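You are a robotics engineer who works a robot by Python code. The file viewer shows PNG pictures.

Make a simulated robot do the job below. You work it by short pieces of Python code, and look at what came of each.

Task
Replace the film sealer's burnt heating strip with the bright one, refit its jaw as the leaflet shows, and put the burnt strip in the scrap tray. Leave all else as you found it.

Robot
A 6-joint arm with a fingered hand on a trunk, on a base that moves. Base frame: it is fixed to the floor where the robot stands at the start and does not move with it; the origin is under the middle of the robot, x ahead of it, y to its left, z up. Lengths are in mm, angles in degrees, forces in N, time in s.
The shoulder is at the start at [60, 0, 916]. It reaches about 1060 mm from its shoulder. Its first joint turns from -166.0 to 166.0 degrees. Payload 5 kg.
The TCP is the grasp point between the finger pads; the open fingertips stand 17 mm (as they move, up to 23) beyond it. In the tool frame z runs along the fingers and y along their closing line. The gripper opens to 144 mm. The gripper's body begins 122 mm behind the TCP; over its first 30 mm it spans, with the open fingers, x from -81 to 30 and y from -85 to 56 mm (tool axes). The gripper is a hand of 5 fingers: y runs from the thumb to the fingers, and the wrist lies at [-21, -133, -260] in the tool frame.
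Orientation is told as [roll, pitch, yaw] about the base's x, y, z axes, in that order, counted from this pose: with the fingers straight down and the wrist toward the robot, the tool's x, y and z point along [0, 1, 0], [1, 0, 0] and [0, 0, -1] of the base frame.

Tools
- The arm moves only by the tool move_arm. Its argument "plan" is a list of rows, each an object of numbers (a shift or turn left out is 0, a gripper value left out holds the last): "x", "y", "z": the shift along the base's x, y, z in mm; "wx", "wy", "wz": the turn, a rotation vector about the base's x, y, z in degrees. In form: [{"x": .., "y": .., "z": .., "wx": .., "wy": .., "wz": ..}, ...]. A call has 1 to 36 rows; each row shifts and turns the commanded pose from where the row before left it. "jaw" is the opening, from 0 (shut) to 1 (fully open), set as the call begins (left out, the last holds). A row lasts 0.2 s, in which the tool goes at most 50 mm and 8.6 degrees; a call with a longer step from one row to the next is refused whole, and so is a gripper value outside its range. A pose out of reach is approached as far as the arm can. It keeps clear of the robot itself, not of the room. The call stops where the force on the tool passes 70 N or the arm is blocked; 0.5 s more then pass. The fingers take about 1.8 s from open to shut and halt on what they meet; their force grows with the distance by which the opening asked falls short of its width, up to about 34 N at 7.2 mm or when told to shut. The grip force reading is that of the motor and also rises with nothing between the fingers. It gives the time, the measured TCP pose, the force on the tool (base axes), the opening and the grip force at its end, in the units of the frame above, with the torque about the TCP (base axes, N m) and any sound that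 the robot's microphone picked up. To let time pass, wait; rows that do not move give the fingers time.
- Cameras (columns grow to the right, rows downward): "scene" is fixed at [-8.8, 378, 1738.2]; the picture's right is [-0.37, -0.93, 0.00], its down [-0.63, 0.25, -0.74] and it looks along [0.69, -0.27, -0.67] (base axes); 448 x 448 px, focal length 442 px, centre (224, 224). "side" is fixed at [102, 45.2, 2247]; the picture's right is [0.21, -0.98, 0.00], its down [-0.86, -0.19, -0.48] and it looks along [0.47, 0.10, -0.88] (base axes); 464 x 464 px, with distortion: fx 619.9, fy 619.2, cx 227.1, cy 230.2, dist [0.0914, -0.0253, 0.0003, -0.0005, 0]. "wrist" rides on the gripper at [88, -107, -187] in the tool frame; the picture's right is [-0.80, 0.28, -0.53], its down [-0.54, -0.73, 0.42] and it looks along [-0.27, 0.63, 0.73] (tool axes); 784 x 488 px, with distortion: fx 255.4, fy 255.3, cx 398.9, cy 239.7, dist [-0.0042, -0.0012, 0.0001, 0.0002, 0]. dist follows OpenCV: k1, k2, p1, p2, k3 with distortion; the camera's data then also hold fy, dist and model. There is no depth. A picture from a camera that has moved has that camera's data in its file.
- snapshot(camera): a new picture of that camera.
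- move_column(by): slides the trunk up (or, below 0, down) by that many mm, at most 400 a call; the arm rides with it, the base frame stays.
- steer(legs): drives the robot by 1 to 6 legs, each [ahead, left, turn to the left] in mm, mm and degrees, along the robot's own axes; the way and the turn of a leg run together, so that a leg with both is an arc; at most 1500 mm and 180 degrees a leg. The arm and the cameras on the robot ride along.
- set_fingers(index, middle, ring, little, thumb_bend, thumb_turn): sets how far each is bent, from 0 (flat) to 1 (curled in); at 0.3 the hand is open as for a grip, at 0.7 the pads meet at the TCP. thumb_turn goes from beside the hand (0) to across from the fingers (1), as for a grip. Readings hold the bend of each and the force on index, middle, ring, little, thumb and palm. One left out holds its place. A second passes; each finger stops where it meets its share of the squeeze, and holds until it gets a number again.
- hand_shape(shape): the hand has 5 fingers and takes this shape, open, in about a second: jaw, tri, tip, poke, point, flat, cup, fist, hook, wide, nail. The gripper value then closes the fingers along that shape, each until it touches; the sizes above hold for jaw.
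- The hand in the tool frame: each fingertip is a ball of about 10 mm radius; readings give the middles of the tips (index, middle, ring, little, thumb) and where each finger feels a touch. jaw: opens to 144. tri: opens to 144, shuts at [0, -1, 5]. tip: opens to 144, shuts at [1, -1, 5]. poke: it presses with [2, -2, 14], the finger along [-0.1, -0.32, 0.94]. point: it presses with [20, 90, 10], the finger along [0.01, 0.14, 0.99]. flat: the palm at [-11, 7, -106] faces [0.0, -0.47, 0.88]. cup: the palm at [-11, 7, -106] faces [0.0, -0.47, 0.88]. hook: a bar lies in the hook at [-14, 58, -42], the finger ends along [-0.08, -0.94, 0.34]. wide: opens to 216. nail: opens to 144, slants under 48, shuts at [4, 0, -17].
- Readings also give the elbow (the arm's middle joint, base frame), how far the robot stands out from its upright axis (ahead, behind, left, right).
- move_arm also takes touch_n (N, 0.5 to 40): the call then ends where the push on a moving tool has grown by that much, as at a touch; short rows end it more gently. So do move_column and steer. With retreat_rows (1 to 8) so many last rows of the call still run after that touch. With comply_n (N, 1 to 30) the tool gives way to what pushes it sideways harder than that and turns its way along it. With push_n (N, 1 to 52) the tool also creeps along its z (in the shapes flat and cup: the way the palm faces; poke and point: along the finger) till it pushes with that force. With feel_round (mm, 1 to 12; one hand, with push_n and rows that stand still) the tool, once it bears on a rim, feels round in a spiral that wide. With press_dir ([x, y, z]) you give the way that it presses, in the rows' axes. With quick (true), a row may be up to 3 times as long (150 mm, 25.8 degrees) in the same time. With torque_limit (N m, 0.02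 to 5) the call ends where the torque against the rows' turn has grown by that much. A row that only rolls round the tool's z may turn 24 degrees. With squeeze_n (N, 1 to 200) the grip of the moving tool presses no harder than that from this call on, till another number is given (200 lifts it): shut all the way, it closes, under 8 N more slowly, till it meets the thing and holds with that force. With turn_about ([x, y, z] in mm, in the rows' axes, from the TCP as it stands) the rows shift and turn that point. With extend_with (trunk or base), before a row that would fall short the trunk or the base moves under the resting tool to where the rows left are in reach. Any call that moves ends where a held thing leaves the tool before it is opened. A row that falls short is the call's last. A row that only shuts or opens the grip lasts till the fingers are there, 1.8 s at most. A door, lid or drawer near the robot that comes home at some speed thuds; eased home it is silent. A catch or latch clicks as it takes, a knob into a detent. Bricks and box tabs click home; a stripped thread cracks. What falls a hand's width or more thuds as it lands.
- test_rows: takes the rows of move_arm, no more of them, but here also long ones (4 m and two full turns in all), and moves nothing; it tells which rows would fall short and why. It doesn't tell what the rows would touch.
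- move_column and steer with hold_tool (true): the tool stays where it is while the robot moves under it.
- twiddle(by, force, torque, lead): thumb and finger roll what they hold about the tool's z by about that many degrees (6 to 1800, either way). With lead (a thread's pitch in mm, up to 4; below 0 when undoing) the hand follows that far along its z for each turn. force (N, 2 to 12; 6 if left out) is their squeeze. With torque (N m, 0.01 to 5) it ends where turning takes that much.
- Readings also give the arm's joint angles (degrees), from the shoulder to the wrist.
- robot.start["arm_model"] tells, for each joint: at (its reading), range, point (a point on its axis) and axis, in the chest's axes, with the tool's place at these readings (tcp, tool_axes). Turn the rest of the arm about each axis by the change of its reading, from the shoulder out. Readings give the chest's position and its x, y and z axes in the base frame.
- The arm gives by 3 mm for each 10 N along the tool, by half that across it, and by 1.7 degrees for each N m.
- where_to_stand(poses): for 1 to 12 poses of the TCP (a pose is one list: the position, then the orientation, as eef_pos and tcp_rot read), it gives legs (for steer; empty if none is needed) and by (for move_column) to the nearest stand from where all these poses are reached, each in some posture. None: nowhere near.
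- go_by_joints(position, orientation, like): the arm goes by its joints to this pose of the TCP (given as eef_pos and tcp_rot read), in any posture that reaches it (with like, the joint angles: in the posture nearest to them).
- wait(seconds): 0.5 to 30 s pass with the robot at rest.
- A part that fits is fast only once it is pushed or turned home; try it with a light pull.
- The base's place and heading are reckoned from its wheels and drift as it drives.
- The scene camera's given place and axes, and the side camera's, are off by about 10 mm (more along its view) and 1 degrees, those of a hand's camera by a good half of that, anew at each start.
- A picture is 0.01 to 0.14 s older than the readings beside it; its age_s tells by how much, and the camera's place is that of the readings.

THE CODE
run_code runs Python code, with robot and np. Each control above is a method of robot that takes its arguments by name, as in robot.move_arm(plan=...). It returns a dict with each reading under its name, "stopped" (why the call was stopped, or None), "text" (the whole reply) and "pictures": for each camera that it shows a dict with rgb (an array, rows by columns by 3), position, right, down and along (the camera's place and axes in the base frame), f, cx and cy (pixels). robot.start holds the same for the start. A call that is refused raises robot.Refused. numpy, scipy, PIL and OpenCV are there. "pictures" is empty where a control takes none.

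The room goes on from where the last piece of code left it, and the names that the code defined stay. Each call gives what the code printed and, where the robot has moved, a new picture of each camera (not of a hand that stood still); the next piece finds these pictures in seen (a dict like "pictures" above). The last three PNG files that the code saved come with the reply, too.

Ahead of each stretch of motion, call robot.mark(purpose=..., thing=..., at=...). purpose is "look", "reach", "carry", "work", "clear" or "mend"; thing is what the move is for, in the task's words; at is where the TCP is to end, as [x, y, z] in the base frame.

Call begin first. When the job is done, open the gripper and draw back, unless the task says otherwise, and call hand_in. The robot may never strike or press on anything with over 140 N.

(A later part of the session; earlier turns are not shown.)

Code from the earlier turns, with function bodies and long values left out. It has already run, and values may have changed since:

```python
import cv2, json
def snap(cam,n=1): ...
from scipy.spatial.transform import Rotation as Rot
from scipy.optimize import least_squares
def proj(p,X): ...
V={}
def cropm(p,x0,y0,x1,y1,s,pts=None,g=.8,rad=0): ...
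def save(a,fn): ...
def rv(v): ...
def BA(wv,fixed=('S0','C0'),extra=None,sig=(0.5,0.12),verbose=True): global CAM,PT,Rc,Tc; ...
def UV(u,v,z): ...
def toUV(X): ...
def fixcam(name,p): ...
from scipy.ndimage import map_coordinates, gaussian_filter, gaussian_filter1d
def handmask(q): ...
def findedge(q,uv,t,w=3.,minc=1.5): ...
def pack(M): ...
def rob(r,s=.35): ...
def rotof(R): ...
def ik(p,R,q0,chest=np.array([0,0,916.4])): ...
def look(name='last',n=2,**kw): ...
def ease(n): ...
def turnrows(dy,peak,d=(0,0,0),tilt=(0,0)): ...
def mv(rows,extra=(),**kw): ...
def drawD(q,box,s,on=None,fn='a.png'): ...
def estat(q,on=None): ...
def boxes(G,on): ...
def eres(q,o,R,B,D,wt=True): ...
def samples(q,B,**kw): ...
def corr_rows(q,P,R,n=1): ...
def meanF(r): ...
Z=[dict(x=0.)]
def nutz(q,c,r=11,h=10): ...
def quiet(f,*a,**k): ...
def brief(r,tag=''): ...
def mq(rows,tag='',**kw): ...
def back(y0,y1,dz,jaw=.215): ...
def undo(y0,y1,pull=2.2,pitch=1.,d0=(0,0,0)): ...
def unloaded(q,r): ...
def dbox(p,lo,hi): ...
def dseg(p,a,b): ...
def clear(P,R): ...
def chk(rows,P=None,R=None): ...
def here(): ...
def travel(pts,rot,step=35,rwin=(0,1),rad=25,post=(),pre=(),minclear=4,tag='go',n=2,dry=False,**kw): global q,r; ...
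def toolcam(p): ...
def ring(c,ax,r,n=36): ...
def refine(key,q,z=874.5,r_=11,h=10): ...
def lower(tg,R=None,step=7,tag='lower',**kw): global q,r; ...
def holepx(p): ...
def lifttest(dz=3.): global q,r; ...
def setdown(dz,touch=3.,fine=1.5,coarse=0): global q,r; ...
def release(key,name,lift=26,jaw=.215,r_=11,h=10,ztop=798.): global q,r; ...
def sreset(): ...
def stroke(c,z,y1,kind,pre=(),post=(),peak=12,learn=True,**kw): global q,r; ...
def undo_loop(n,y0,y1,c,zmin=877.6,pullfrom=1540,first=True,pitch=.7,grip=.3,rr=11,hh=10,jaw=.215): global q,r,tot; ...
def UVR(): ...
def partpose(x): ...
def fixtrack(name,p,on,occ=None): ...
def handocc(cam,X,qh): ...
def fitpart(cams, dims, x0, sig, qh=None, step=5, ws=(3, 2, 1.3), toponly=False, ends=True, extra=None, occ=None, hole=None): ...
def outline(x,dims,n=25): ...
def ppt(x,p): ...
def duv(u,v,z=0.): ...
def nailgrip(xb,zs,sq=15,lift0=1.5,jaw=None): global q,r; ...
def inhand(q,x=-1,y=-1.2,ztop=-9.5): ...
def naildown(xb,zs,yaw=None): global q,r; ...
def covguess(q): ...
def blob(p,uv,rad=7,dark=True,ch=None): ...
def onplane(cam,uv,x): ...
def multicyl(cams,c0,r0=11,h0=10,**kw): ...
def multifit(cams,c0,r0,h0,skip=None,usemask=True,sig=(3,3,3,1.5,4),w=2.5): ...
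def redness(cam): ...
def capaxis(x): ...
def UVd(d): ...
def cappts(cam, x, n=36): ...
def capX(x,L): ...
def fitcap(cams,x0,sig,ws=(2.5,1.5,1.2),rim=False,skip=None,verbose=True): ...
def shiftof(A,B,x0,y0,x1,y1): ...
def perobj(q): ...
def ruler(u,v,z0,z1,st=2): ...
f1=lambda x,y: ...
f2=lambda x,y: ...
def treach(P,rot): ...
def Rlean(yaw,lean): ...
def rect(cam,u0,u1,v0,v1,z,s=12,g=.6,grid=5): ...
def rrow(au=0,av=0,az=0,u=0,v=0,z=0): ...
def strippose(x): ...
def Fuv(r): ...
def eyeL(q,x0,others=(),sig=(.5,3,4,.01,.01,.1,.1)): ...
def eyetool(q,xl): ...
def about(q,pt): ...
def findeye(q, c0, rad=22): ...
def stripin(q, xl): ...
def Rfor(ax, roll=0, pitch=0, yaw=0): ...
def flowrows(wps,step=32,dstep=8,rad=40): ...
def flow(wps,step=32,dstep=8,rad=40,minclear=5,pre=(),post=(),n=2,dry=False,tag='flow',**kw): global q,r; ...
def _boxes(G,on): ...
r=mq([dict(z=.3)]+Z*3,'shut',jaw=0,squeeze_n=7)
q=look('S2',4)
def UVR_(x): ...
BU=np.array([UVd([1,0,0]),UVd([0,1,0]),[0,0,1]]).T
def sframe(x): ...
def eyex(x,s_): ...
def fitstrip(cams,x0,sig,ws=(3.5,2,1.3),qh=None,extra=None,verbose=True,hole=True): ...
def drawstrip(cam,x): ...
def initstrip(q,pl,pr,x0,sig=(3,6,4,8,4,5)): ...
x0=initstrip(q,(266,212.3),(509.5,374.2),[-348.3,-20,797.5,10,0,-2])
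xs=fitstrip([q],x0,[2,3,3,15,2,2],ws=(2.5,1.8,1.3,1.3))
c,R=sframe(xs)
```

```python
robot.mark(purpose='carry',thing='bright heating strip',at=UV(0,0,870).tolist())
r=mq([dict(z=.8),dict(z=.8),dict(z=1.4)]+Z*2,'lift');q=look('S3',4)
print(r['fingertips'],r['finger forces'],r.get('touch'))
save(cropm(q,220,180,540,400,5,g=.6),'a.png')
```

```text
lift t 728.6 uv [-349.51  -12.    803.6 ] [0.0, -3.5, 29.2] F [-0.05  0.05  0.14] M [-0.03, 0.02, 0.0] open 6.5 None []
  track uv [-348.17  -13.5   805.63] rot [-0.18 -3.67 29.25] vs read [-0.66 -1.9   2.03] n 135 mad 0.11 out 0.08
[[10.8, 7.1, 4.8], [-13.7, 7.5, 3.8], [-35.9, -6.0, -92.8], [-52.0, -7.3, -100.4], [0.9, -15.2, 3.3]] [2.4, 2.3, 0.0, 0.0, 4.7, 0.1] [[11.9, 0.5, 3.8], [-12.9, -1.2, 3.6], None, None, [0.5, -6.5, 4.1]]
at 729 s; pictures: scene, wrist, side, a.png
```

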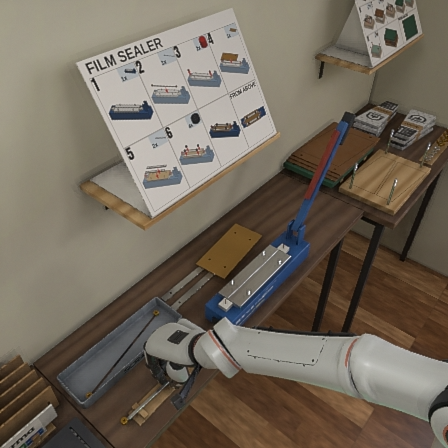

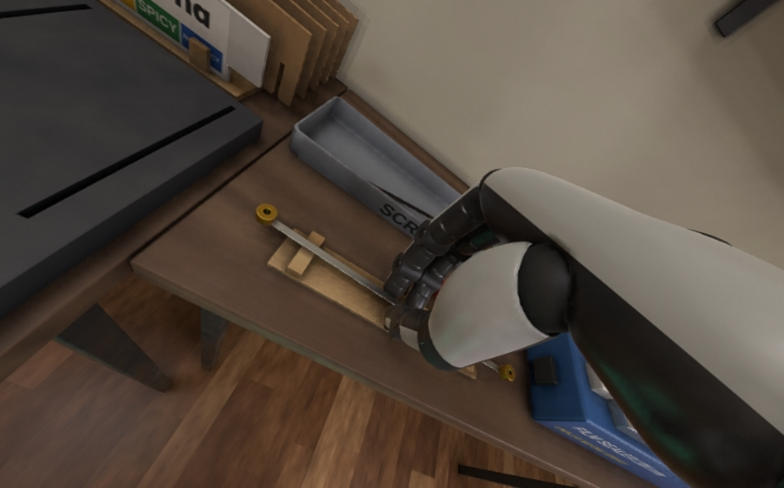

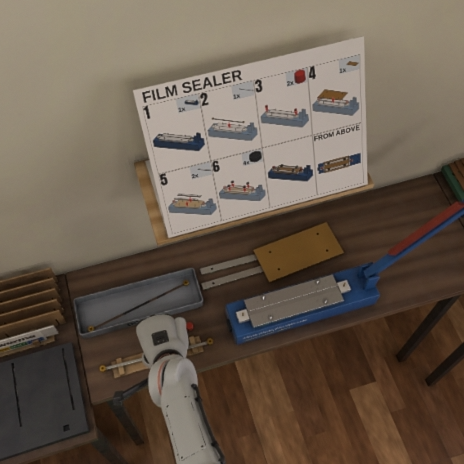

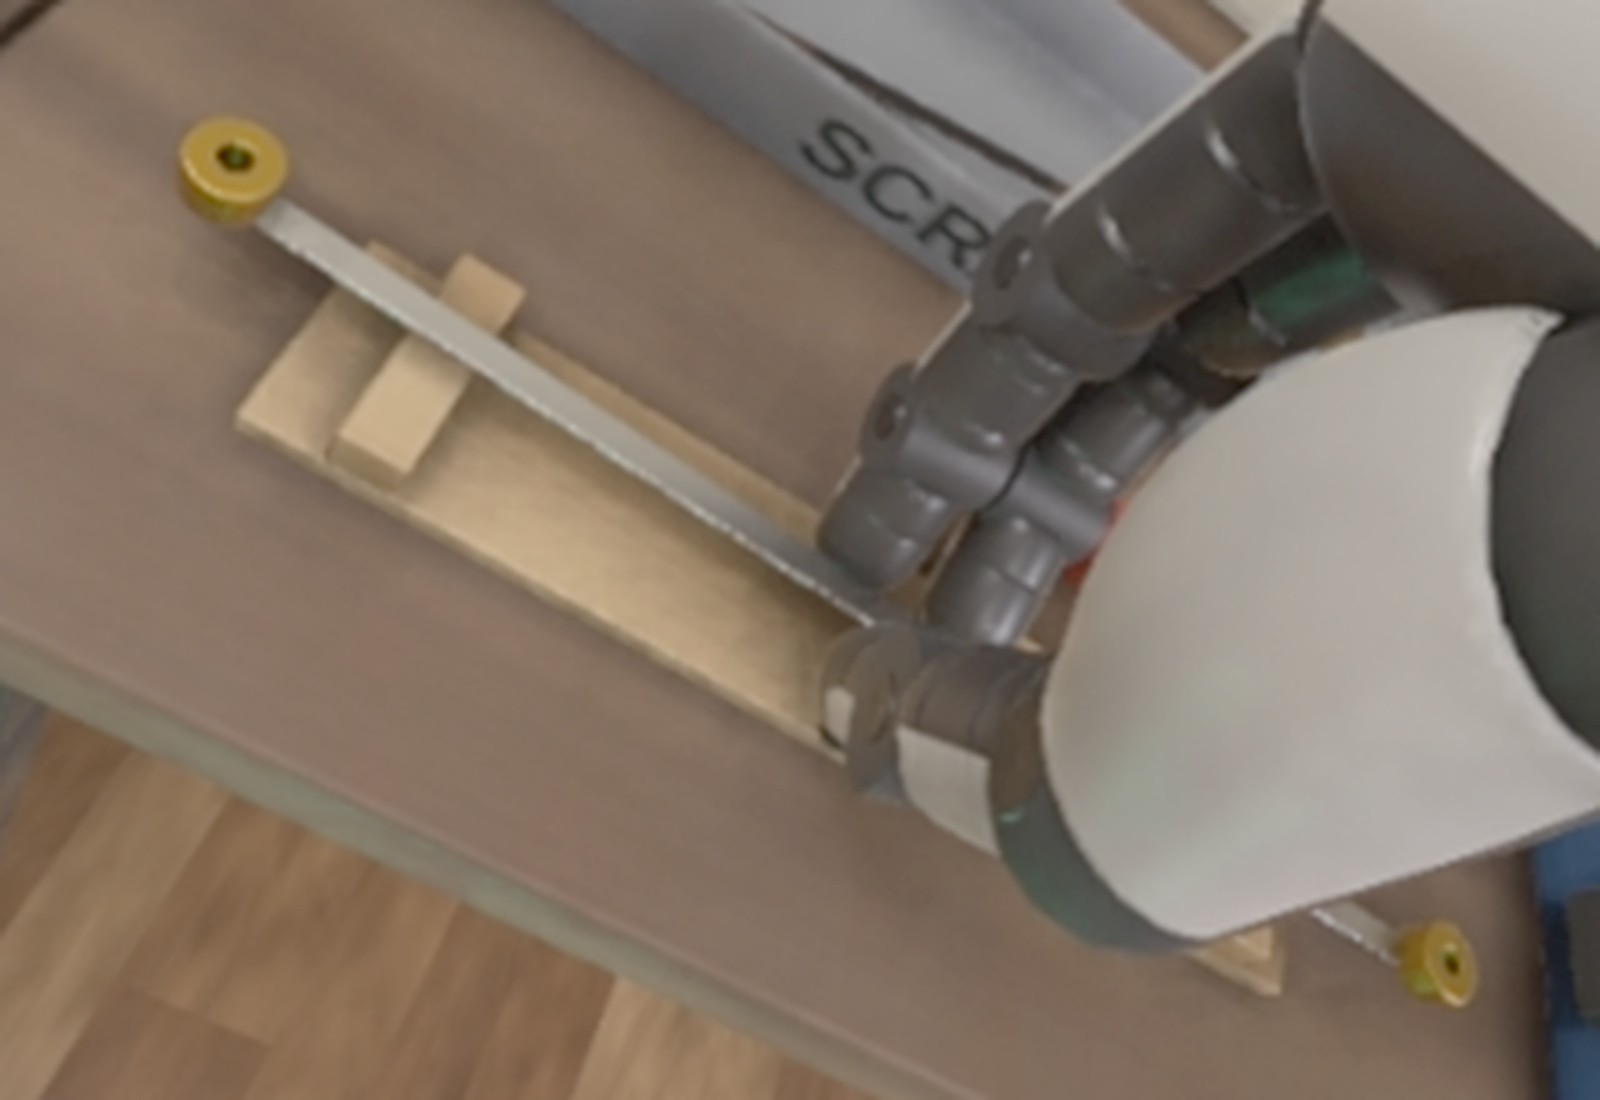

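```python
def intool(q,x):
    c,R=sframe(x);return (c-q['P'])@q['Rt'],q['Rt'].T@R
def fromtool(q,ct,Rt_):
    c=q['P']+q['Rt']@ct;R=q['Rt']@Rt_;e=Rot.from_matrix(BU.T@R).as_euler('xyz',degrees=True);return np.r_[toUV(c),e]
ct,Rs_=intool(CAM['S2'],xs)
C2=fixcam('C0',snap('scene',4));S2=fixcam('S0',snap('side',4))
xs=fitstrip([q],fromtool(q,ct+[0,1,0],Rs_),[2,3,3,15,2,2],ws=(2.5,1.8,1.3,1.3))
xs_b=fitstrip([q,C2,S2],xs,[2,3,3,15,2,2],ws=(1.8,1.3),qh=q)
xf=fitstrip([CAM['S1']],[-348.8,-14.6,797.3,0,0,0],[2,3,3,15,2,2],ws=(1.8,1.3,1.3))
save(np.vstack([np.hstack([cropm(c,240,190,295,240,14,drawstrip(c,x_),g=.6),cropm(c,480,345,535,395,14,drawstrip(c,x_),g=.6)]) for c,x_ in((q,xs),(CAM['S1'],xf))]),'a.png')
ct,Rs_=intool(q,xs);print(ct)
```

```text
strip [-349.22  -17.21  801.69    1.11   -0.75   -3.11] L [-479.02  -10.16  799.99] R [-219.42  -24.27  803.38] [(113, np.float64(0.16))]
  strip [-349.19  -17.16  801.69    1.91   -0.72   -3.09] L [-478.99  -10.16  800.05] R [-219.39  -24.17  803.32] [(114, np.float64(0.17)), (37, np.float64(0.44)), (69, np.float64(0.19))]
  strip [-349.3   -15.06  797.55   -0.27   -0.52   -0.3 ] L [-479.3   -14.37  796.36] R [-219.31  -15.74  798.74] [(93, np.float64(0.14))]
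[ 1.06 -3.96  3.69]
at 729 s; pictures: a.png
```

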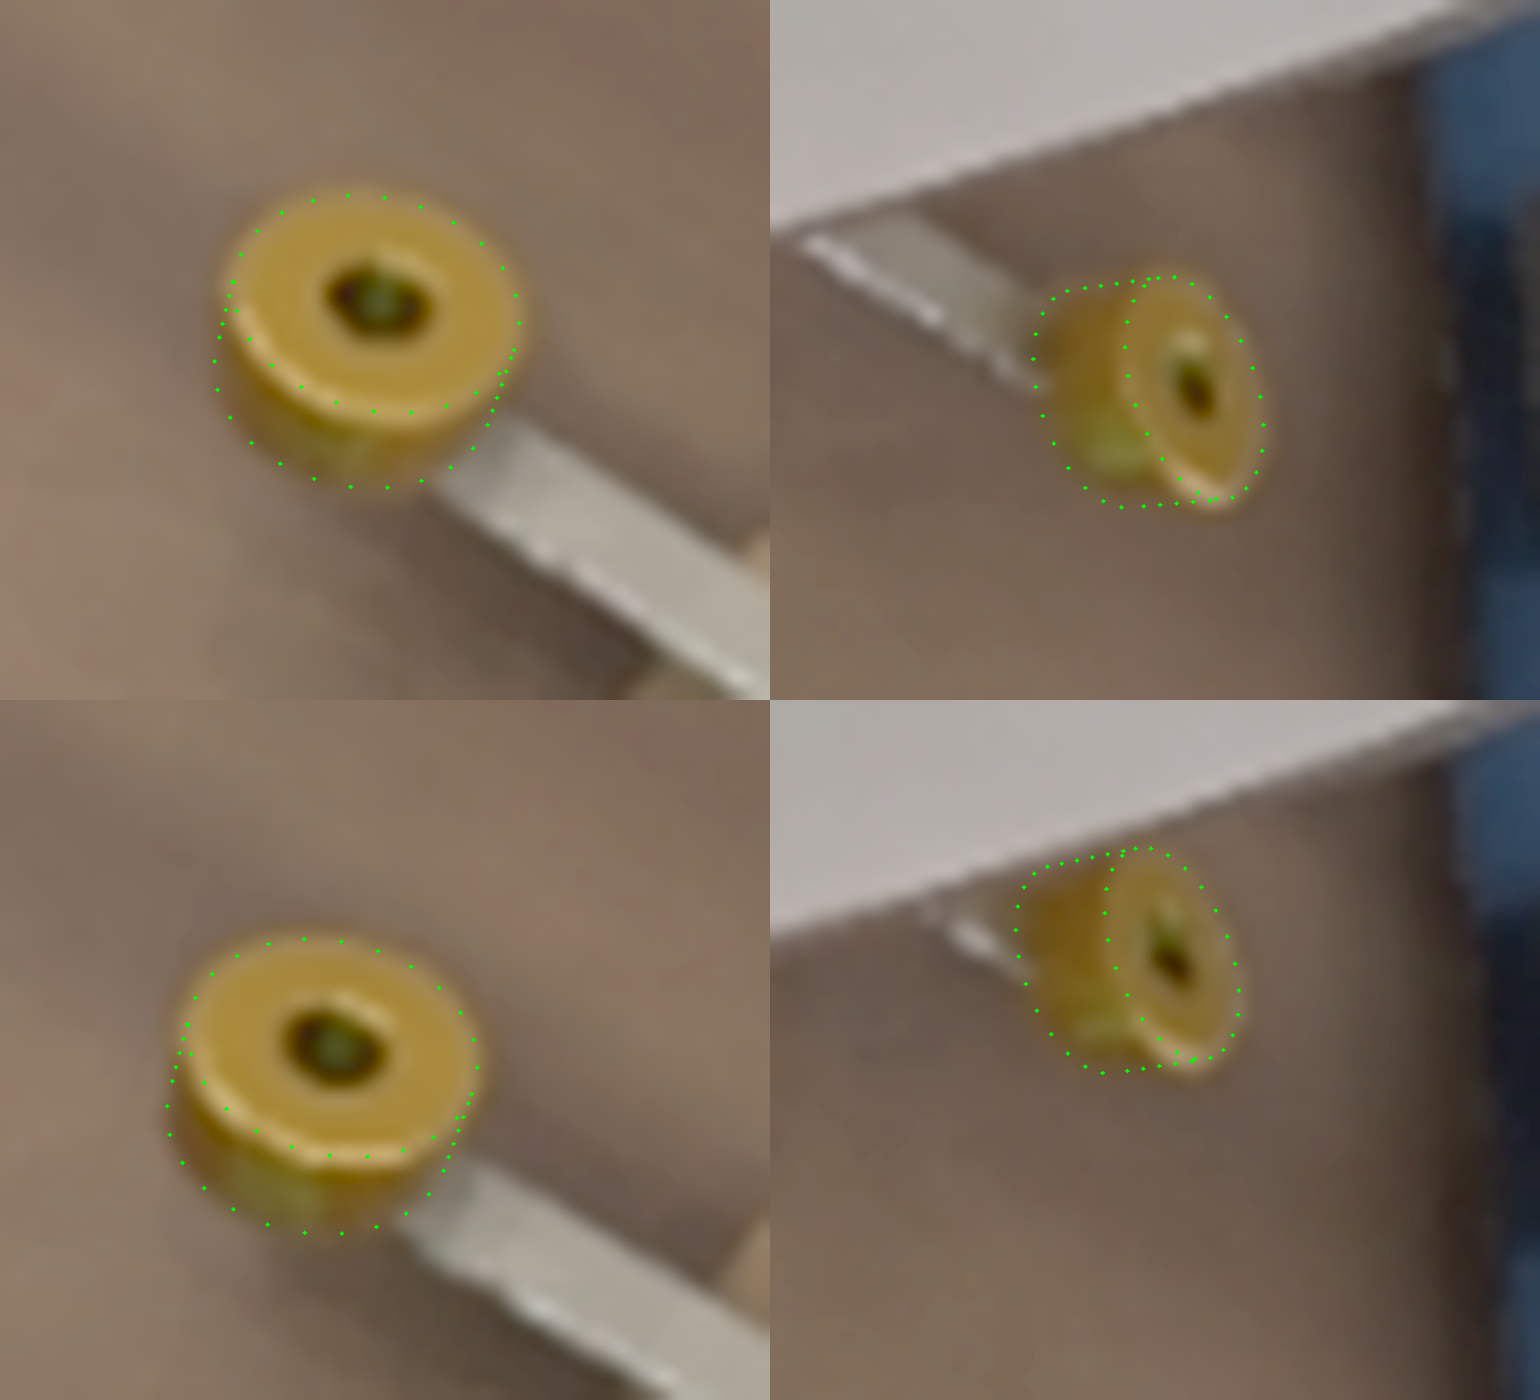

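```python
def toolfor(x,ct,Rs_):
    c,R=sframe(x);Rt_=R@Rs_.T;return c-Rt_@ct,Rt_
xs_c=xs.copy();xs_c[3]=2.5;xs_c[4]+=.5;xs_c[5]+=.3;ct,Rs_=intool(q,xs_c)
Pt,Rt_=toolfor([.3,.3,877.5,-1,0,0],ct,Rs_);print(toUV(Pt),rotof(Rt_))
ctm,Rsm=intool(q,xs)
flow([(q['P']+[0,0,60],q['Rt']),(UV(-325,-8,900),Rt_),(Pt+UVd([-25,0,19]),Rt_),(Pt,Rt_)],step=30,rad=30,post=Z,n=5)
CAM['S4']=q;V['S4']=V['last'];print(r['fingertips'],r['finger forces'],r.get('touch'))
C2=fixcam('C0',snap('scene',5));S2=fixcam('S0',snap('side',5))
xs=fitstrip([q],fromtool(q,ctm,Rsm),[2,3,3,15,2,2],ws=(3,2,1.3,1.3));print(intool(q,xs)[0])
pts=np.vstack([drawstrip(q,xs),proj(q,ruler(-129.8,.3,852.7,870.4,17.7/3)),proj(q,ruler(130.4,.4,852.7,870.4,17.7/3))])
save(np.hstack([cropm(q,240,190,300,250,13,pts,g=.6),cropm(q,475,345,535,405,13,pts,g=.6)]),'a.png')
```

```text
[  1.18   4.3  881.2 ] [ 0.24 -0.19 32.04]
rows 21 clear {}
flow t 734.1 uv [  2.32   4.73 879.9 ] [0.2, -0.3, 31.8] F [-0.3  0.6  0. ] M [-0.05, 0.01, 0.03] open 5.2 None []
  track uv [  1.15   4.69 880.12] rot [ 0.33 -0.28 31.91] vs read [-0.6   1.01  0.22] n 243 mad 0.11 out 0.03
      err uv [-0.04  0.4  -1.08]
[[12.3, 6.4, 5.2], [-13.7, 7.5, 3.8], [-35.9, -6.0, -92.8], [-52.0, -7.3, -100.4], [-0.5, -16.9, 3.7]] [2.2, 2.1, 0.0, 0.0, 4.3, 0.0] [[11.5, -0.4, 4.3], [-13.7, -1.4, 4.1], None, None, [-0.3, -7.2, 4.3]]
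  strip [ -0.55   0.47 878.56   0.39  -0.61   1.2 ] L [-130.52   -2.24  877.18] R [129.41   3.19 879.93] [(68, np.float64(0.24))]
[ 1.89 -4.14  1.55]
at 734 s; pictures: scene, wrist, side, a.png
```

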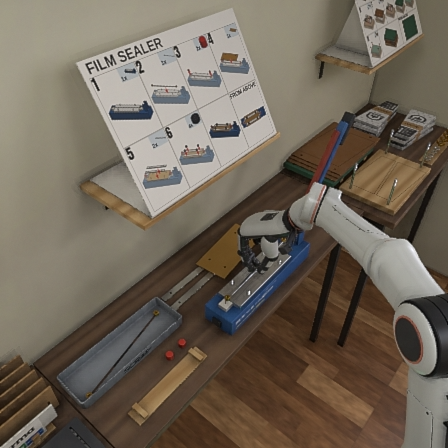

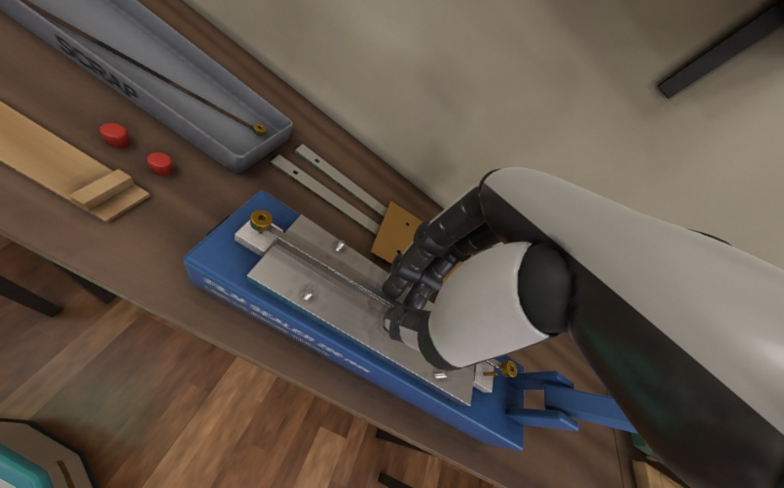

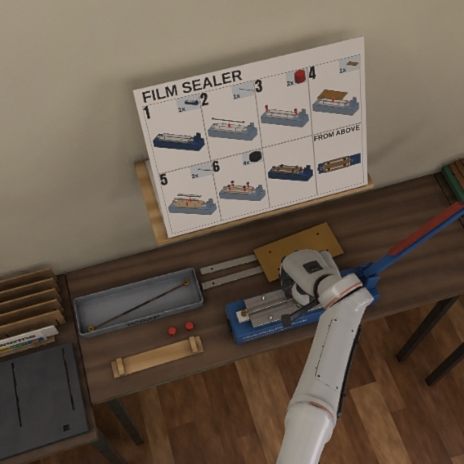

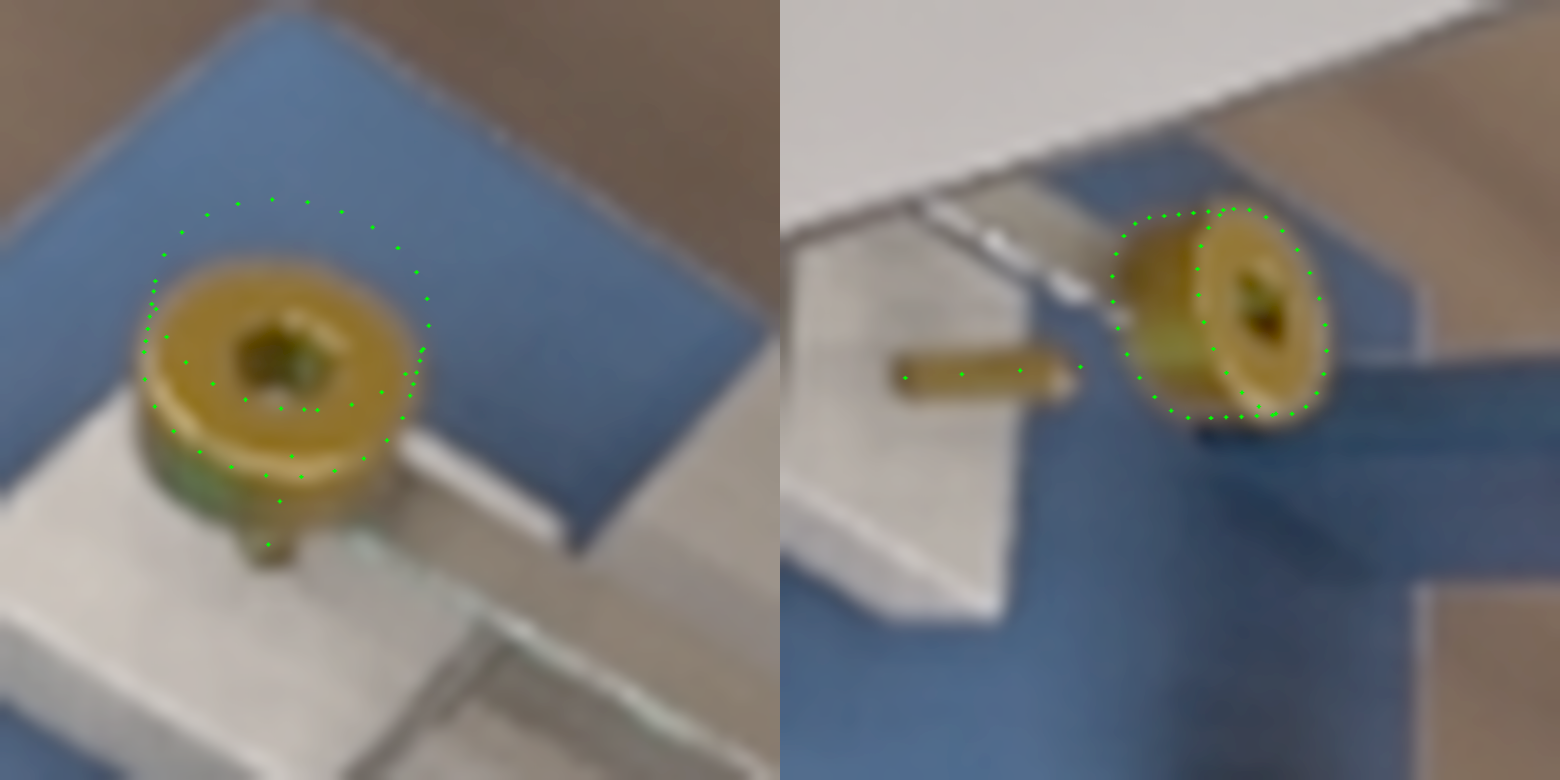

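```python
def gripprior(q,y=-4.1,z=4.3,sy=.8,sz=.6):
    def f(x):
        c=(UV(*x[:3])-q['P'])@q['Rt'];return np.array([(c[0]-1.)/1.,(c[1]-y)/sy,(c[2]-z)/sz])
    return f
x0=initstrip(q,(261.3,217.3),(511.6,368.3),[0,0,876,0,0,1.5],sig=(1,1,1,3,4,4));print(x0)
xs=fitstrip([q],x0,[2,3,3,10,2,2],ws=(2,1.5,1.3));print(intool(q,xs)[0])
xs2=fitstrip([q,C2,S2],xs,[2,3,3,10,2,2],ws=(1.5,1.3),qh=q,extra=gripprior(q));print(intool(q,xs2)[0])
def showstrip(xs,fn='a.png'):
    po=lambda c:np.vstack([drawstrip(c,xs),proj(c,ruler(-129.8,.3,852.7,869.8,17.1/3)),proj(c,ruler(130.4,.4,852.7,869.8,17.1/3))])
    top=np.hstack([cropm(q,240,190,300,250,13,po(q),g=.6),cropm(q,475,345,535,405,13,po(q),g=.6)])
    bot=[]
    for c in (C2,S2):
        for u_ in(-130,130):
            p=proj(c,UV(u_,0,868)).round().astype(int);bot.append(cropm(c,p[0]-7,p[1]-9,p[0]+8,p[1]+9,26,po(c),g=.7))
    save(np.vstack([top,np.hstack(bot)]),fn)
showstrip(xs2)
```

```text
[  0.13   0.09 876.04  -0.11  -1.52   1.47]
  strip [  0.37  -0.12 876.2    0.26  -1.34   1.62] L [-129.54   -3.8   873.15] R [130.28   3.56 879.24] [(99, np.float64(0.11))]
[ 0.98 -4.79  3.91]
  strip [  0.36  -0.08 876.14   0.61  -1.36   1.62] L [-129.55   -3.74  873.05] R [130.27   3.59 879.23] [(99, np.float64(0.1)), (48, np.float64(0.32)), (38, np.float64(0.34))]
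[ 0.99 -4.75  3.96]
at 734 s; pictures: a.png
```

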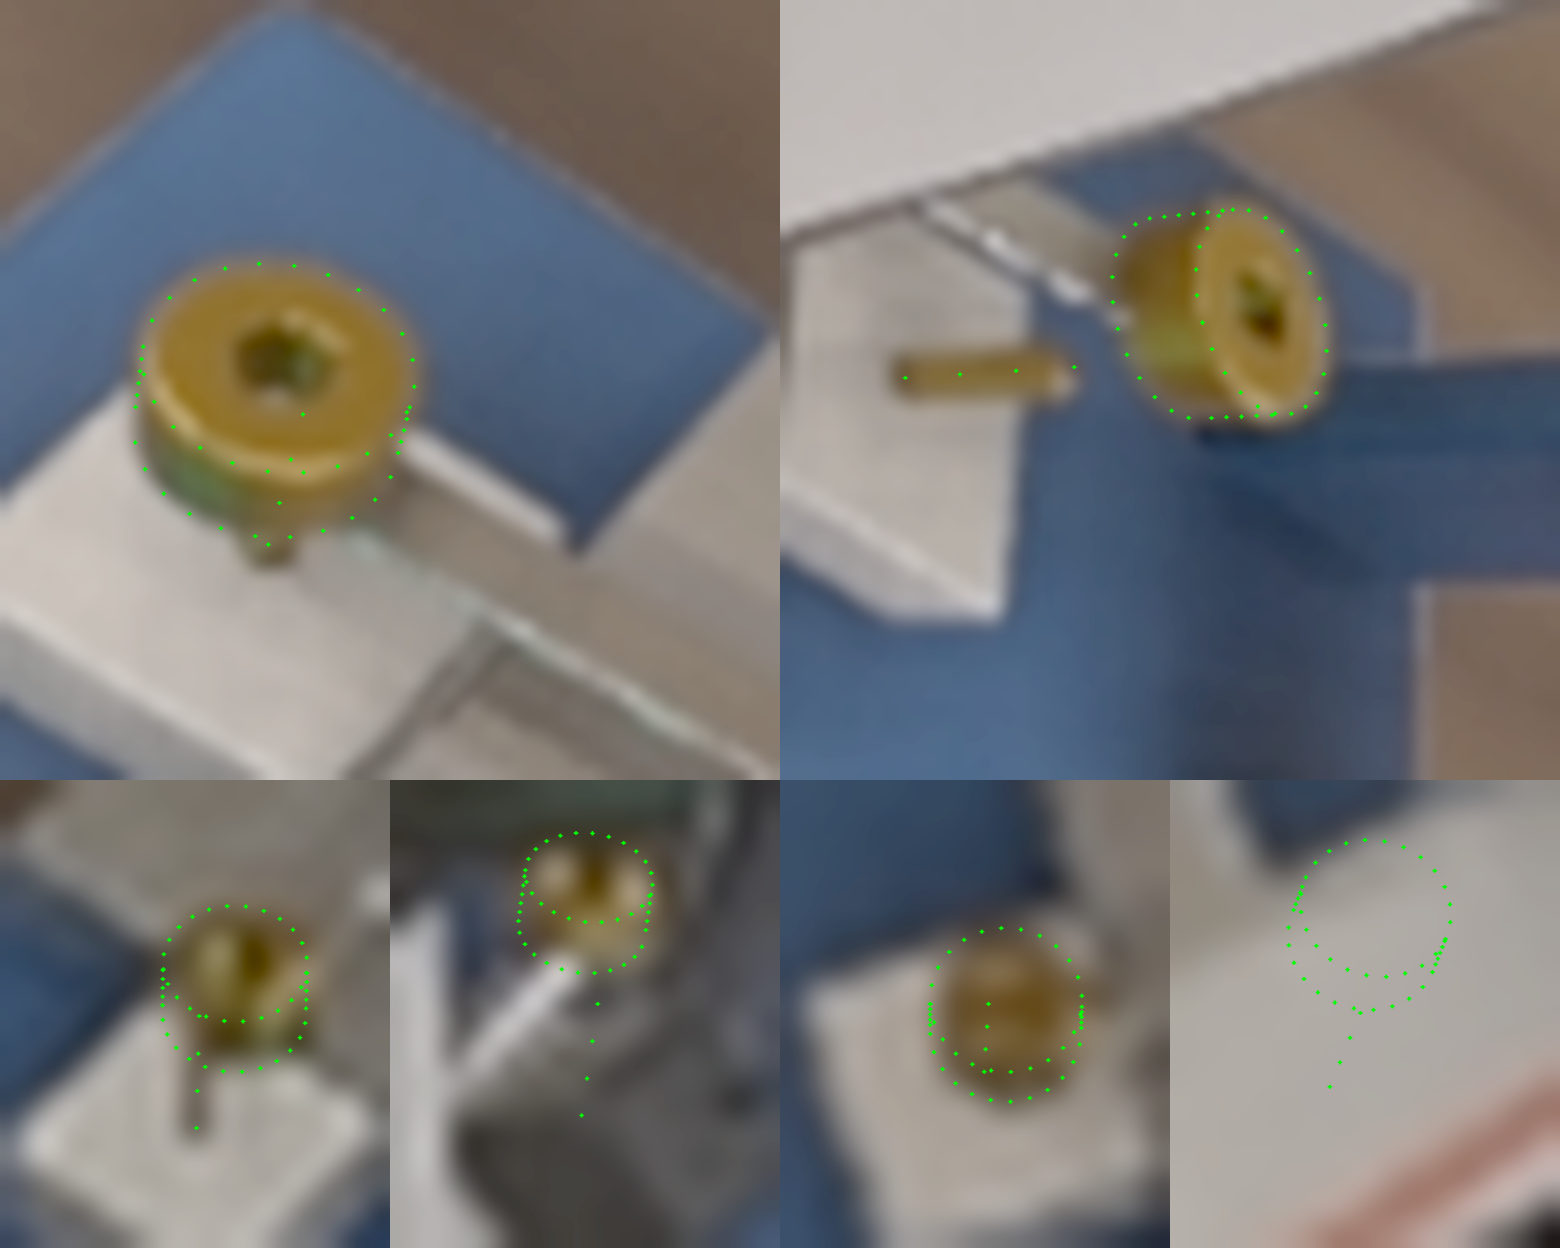

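```python
PL=np.array([-129.75,.1]);PR=np.array([130.25,0.])
def xfrom(L,R_,roll):
    L=np.array(L,float);R_=np.array(R_,float);d=R_-L;return np.r_[(L+R_)/2,roll,-np.degrees(np.arcsin(d[2]/260)),np.degrees(np.arctan2(d[1],d[0]))]
def holepix(q,c0,rad=5):
    p=proj(q,c0).round().astype(int);g=q['rgb'][p[1]-12:p[1]+13,p[0]-12:p[0]+13].astype(float)[...,:2].mean(2)
    d=gaussian_filter(g,3.2)-gaussian_filter(g,1.2);im=q['rgb'][p[1]-12:p[1]+13,p[0]-12:p[0]+13].astype(float);br=gaussian_filter(np.clip((im[...,0]-im[...,2])/(im[...,0]+1),0,1),3.5)
    s_=(d*br**2)[12-rad-2:13+rad+2,12-rad-2:13+rad+2];iy,ix=np.unravel_index(np.argmax(s_),s_.shape);return p+np.array([ix,iy])-rad-2
def restrip(xprev,qprev):
    global C2,S2
    C2=fixcam('C0',snap('scene',5));S2=fixcam('S0',snap('side',5))
    x=fromtool(q,*intool(qprev,xprev));c,R=sframe(x)
    x=initstrip(q,holepix(q,c+R@[-130,0,7.9]),holepix(q,c+R@[130,0,7.9]),x,sig=(1,1,1,2,2,2))
    x=fitstrip([q],x,[2,3,3,6,2,2],ws=(2,1.5),verbose=False)
    x=fitstrip([q,C2,S2],x,[2,3,3,6,2,2],ws=(1.5,1.3),qh=q,extra=gripprior(q,y=-4.6,z=4.1));print('  in tool',intool(q,x)[0]);showstrip(x);return x
def movestrip(xs,xt,n=3,post=(),tag='align',**kw):
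    global r,q
    Pt,Rt_=toolfor(xt,*intool(q,xs));d=Pt-q['P'];w_=Rot.from_matrix(Rt_@q['Rt'].T).as_rotvec(degrees=True)
    rows=[dict(zip(('x','y','z','wx','wy','wz'),map(float,np.r_[d,w_]*e))) for e in ease(n)]
    qp=q;r=mq(rows+list(post),tag,**kw);q=look(n=5,verbose=False);print('  ',r['finger forces'],r.get('touch'));return restrip(xs,qp)
xs=movestrip(xs2,xfrom([*PL,871.8],[*PR,875.5],-1),post=Z)
```

```text
align t 735.2 uv [  1.84   5.91 878.5 ] [0.5, 1.2, 30.3] F [-0.2 -0.6 -0.4] M [0.0, 0.0, -0.01] open 2.8 None []
   [2.7, 2.4, 0.0, 0.1, 4.9, 0.0] [[12.8, -0.7, 5.1], [-13.8, -0.7, 3.4], None, None, [-0.3, -6.8, 5.0]]
  strip [  0.44   0.6  873.39  -1.15  -1.92   1.11] L [-129.46   -1.92  869.03] R [130.34   3.12 877.75] [(101, np.float64(0.21)), (43, np.float64(0.19)), (37, np.float64(0.49))]
  in tool [ 0.74 -5.01  4.11]
at 735 s; pictures: scene, wrist, side, a.png
```

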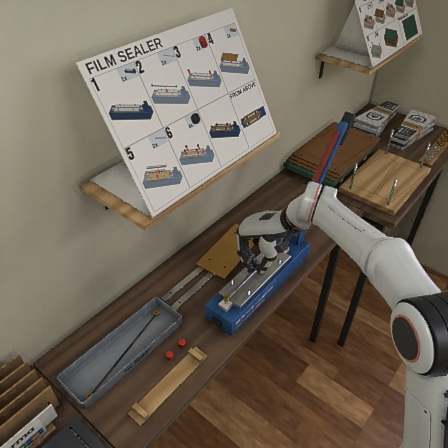

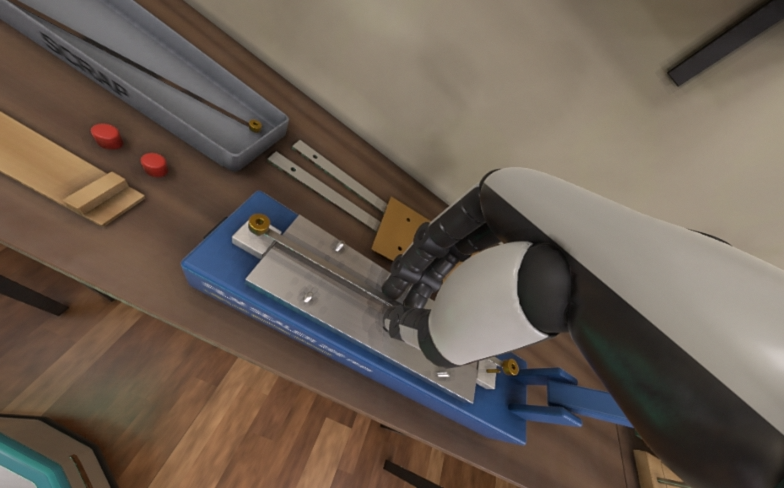

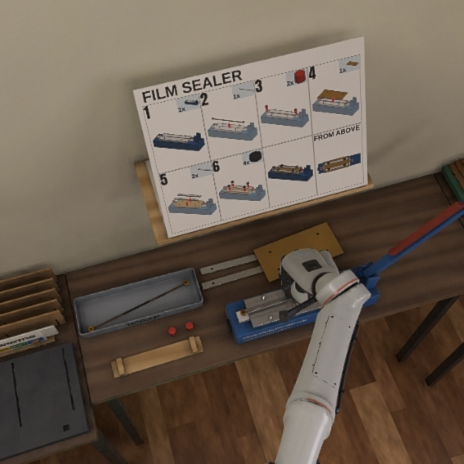

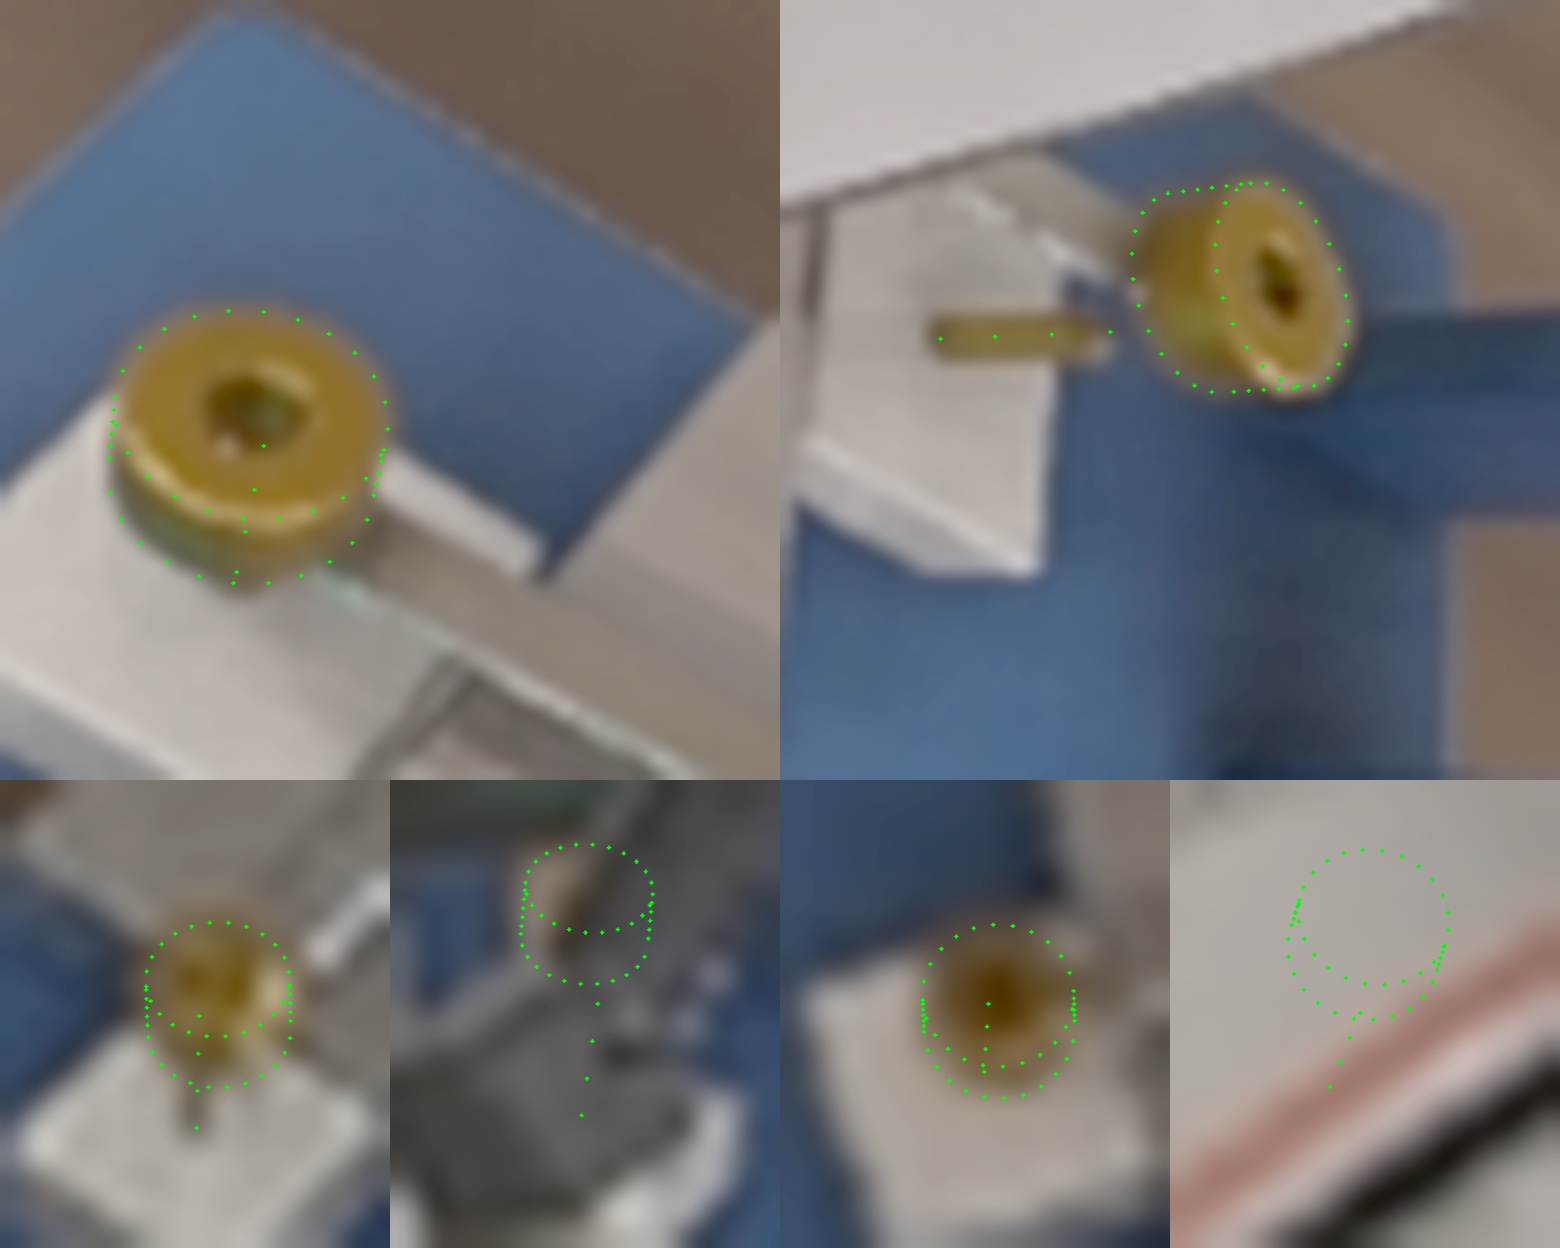

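```python
print(r['fingertips'],r['opening'])
def movestrip2(xs,xts,ns,post=(),tag='align',**kw):
    global r,q
    it=intool(q,xs);P0,R0=q['P'],q['Rt'];rows=[]
    for xt,n in zip(xts,ns):
        Pt,Rt_=toolfor(xt,*it);d=Pt-P0;w_=Rot.from_matrix(Rt_@R0.T).as_rotvec(degrees=True);P0,R0=Pt,Rt_
        rows+=[dict(zip(('x','y','z','wx','wy','wz'),map(float,np.r_[d,w_]/n)))]*n
    qp=q;r=mq(rows+list(post),tag,**kw);q=look(n=5,verbose=False);print('  ',r['finger forces'],r.get('touch'),[r['fingertips'][i] for i in(0,1,4)]);return restrip(xs,qp)
xs=movestrip2(xs,[xfrom([PL[0],.3,869.2],[*PR,876.5],-1),xfrom([PL[0],.3,866.5],[*PR,874.5],-1)],[2,2])
```

```text
[[12.3, 6.4, 5.2], [-13.7, 7.5, 3.8], [-35.9, -6.0, -92.8], [-52.0, -7.3, -100.4], [0.6, -17.1, 4.6]] 2.8
align t 736.3 uv [  0.05   4.97 874.4 ] [1.1, 1.6, 29.1] F [-0.4 -0.1  0.9] M [-0.01, 0.02, 0.01] open 2.3 None []
   [2.7, 2.4, 0.1, 0.0, 5.1, 0.1] [[11.8, -1.0, 4.9], [-13.3, -1.3, 4.5], None, None, [0.0, -6.9, 5.0]] [[12.3, 6.4, 5.2], [-13.7, 7.5, 3.8], [0.6, -17.1, 4.6]]
  strip [ -0.53  -0.14 870.09  -0.97  -1.25  -0.04] L [-130.5    -0.05  867.26] R [129.43  -0.23 872.93] [(101, np.float64(0.17)), (41, np.float64(0.52)), (38, np.float64(0.44))]
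  in tool [ 0.83 -4.96  4.28]
at 736 s; pictures: scene, wrist, side, a.png
```

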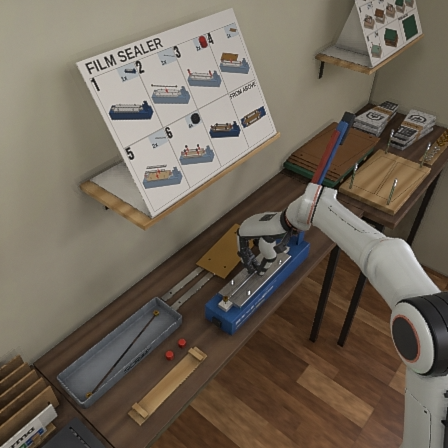

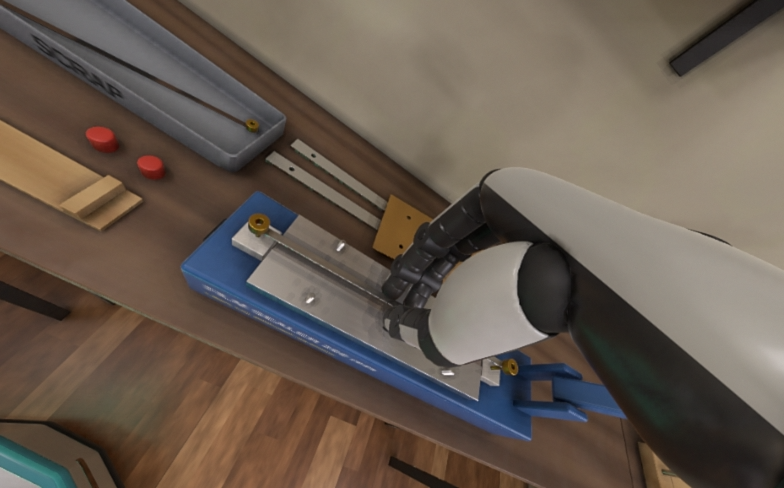

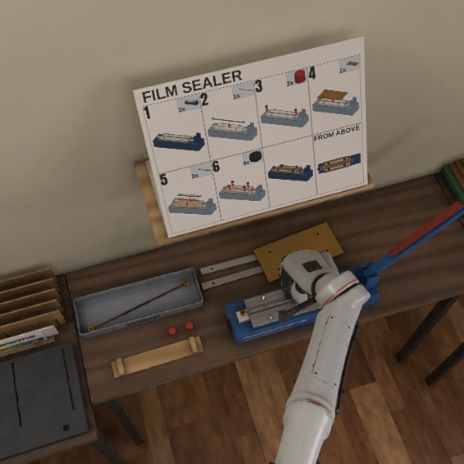

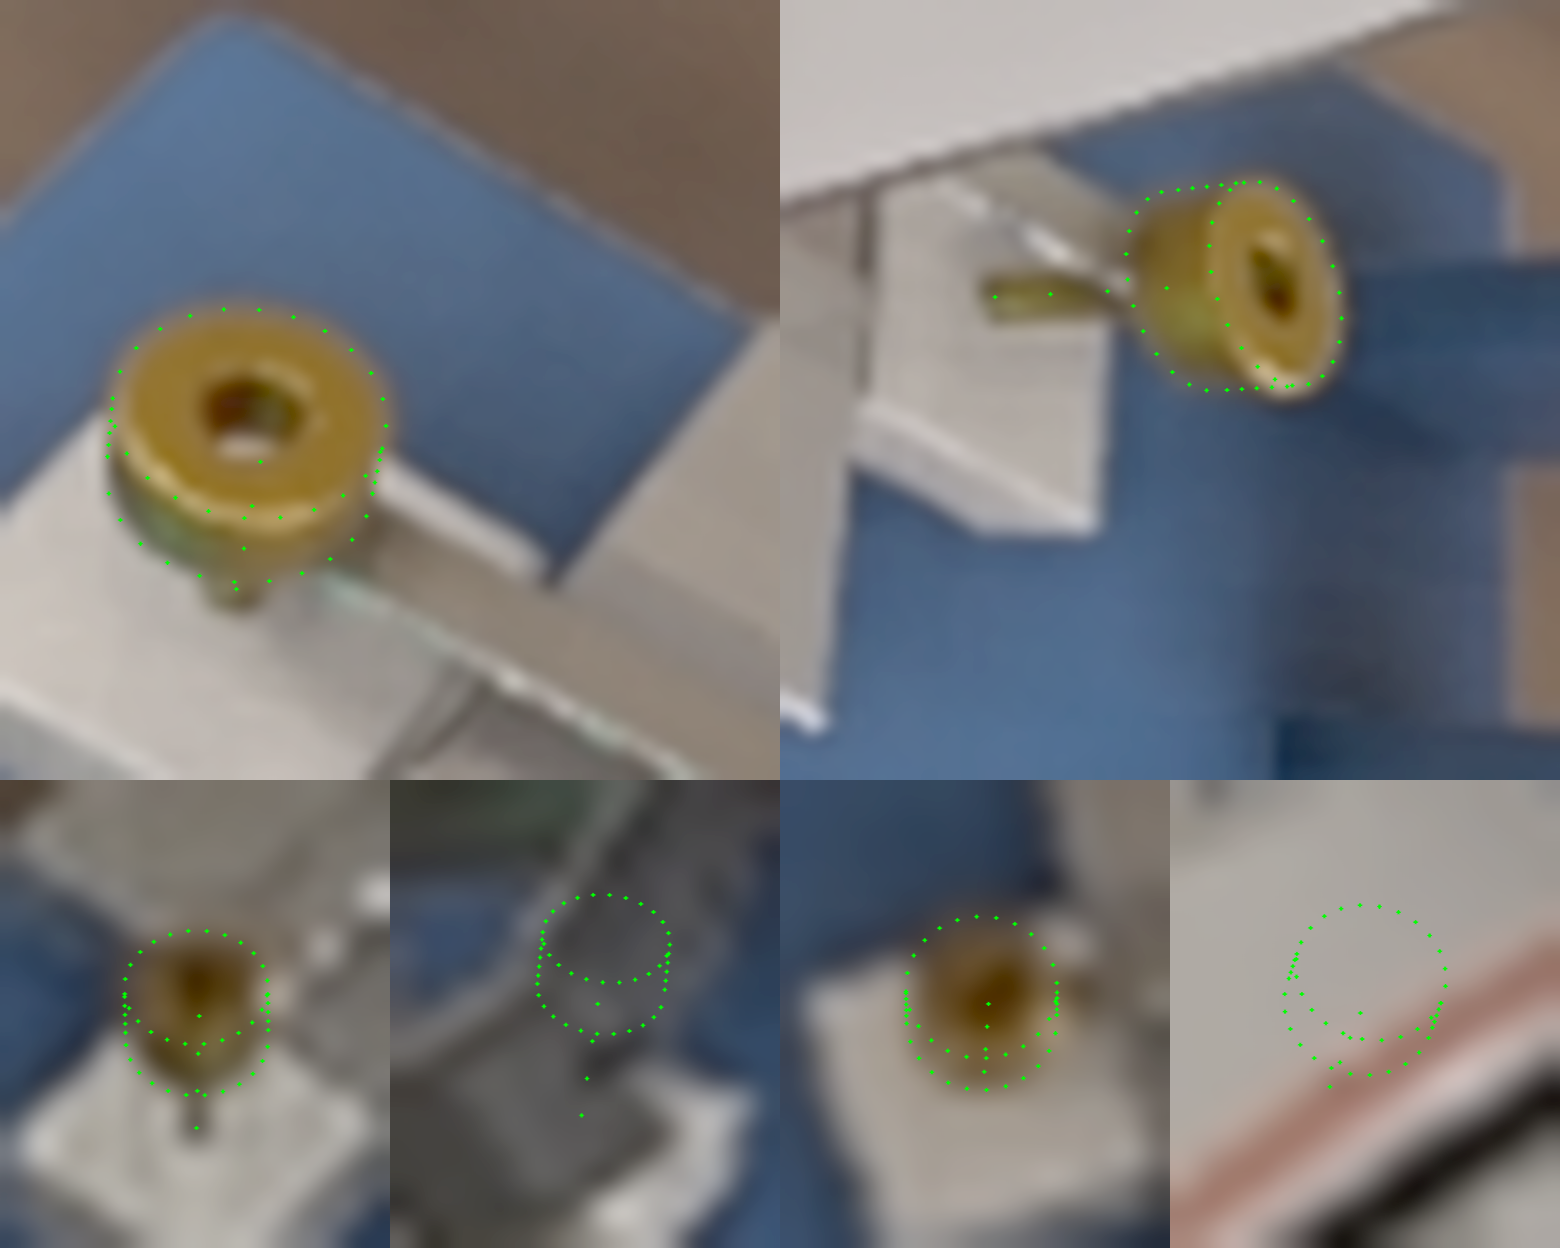

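```python
qa=q
xs=movestrip2(xs,[xfrom([PL[0],.1,866.6],[PR[0],-.1,871.3],-1),xfrom([PL[0],.1,865.3],[PR[0],-.1,866.3],-1)],[1,4],touch_n=2.5,tag='seat')
print(holepix(qa,q['position'] if False else sframe(fromtool(qa,*intool(q,xs)))[0]+sframe(fromtool(qa,*intool(q,xs)))[1]@[-130,0,7.9]))
```

```text
seat t 737.6 uv [  2.12   4.15 871.2 ] [1.8, 1.6, 29.1] F [-0.6  0.5 -0.4] M [-0.02, -0.01, 0.03] open 1.3 None []
   [2.9, 3.8, 0.0, 0.0, 6.1, 0.0] [[11.4, -1.3, 4.6], [-12.5, -0.1, 6.7], None, None, [-0.5, -8.0, 4.5]] [[12.3, 6.4, 5.2], [-12.3, 6.4, 4.3], [0.1, -15.9, 5.0]]
  strip [  0.37  -0.12 865.62  -1.19   0.98  -0.15] L [-129.61    0.22  867.84] R [130.35  -0.46 863.41] [(101, np.float64(0.23)), (54, np.float64(0.66)), (37, np.float64(0.27))]
  in tool [ 1.12 -4.74  4.77]
[258 221]
at 738 s; pictures: scene, wrist, side, a.png
```

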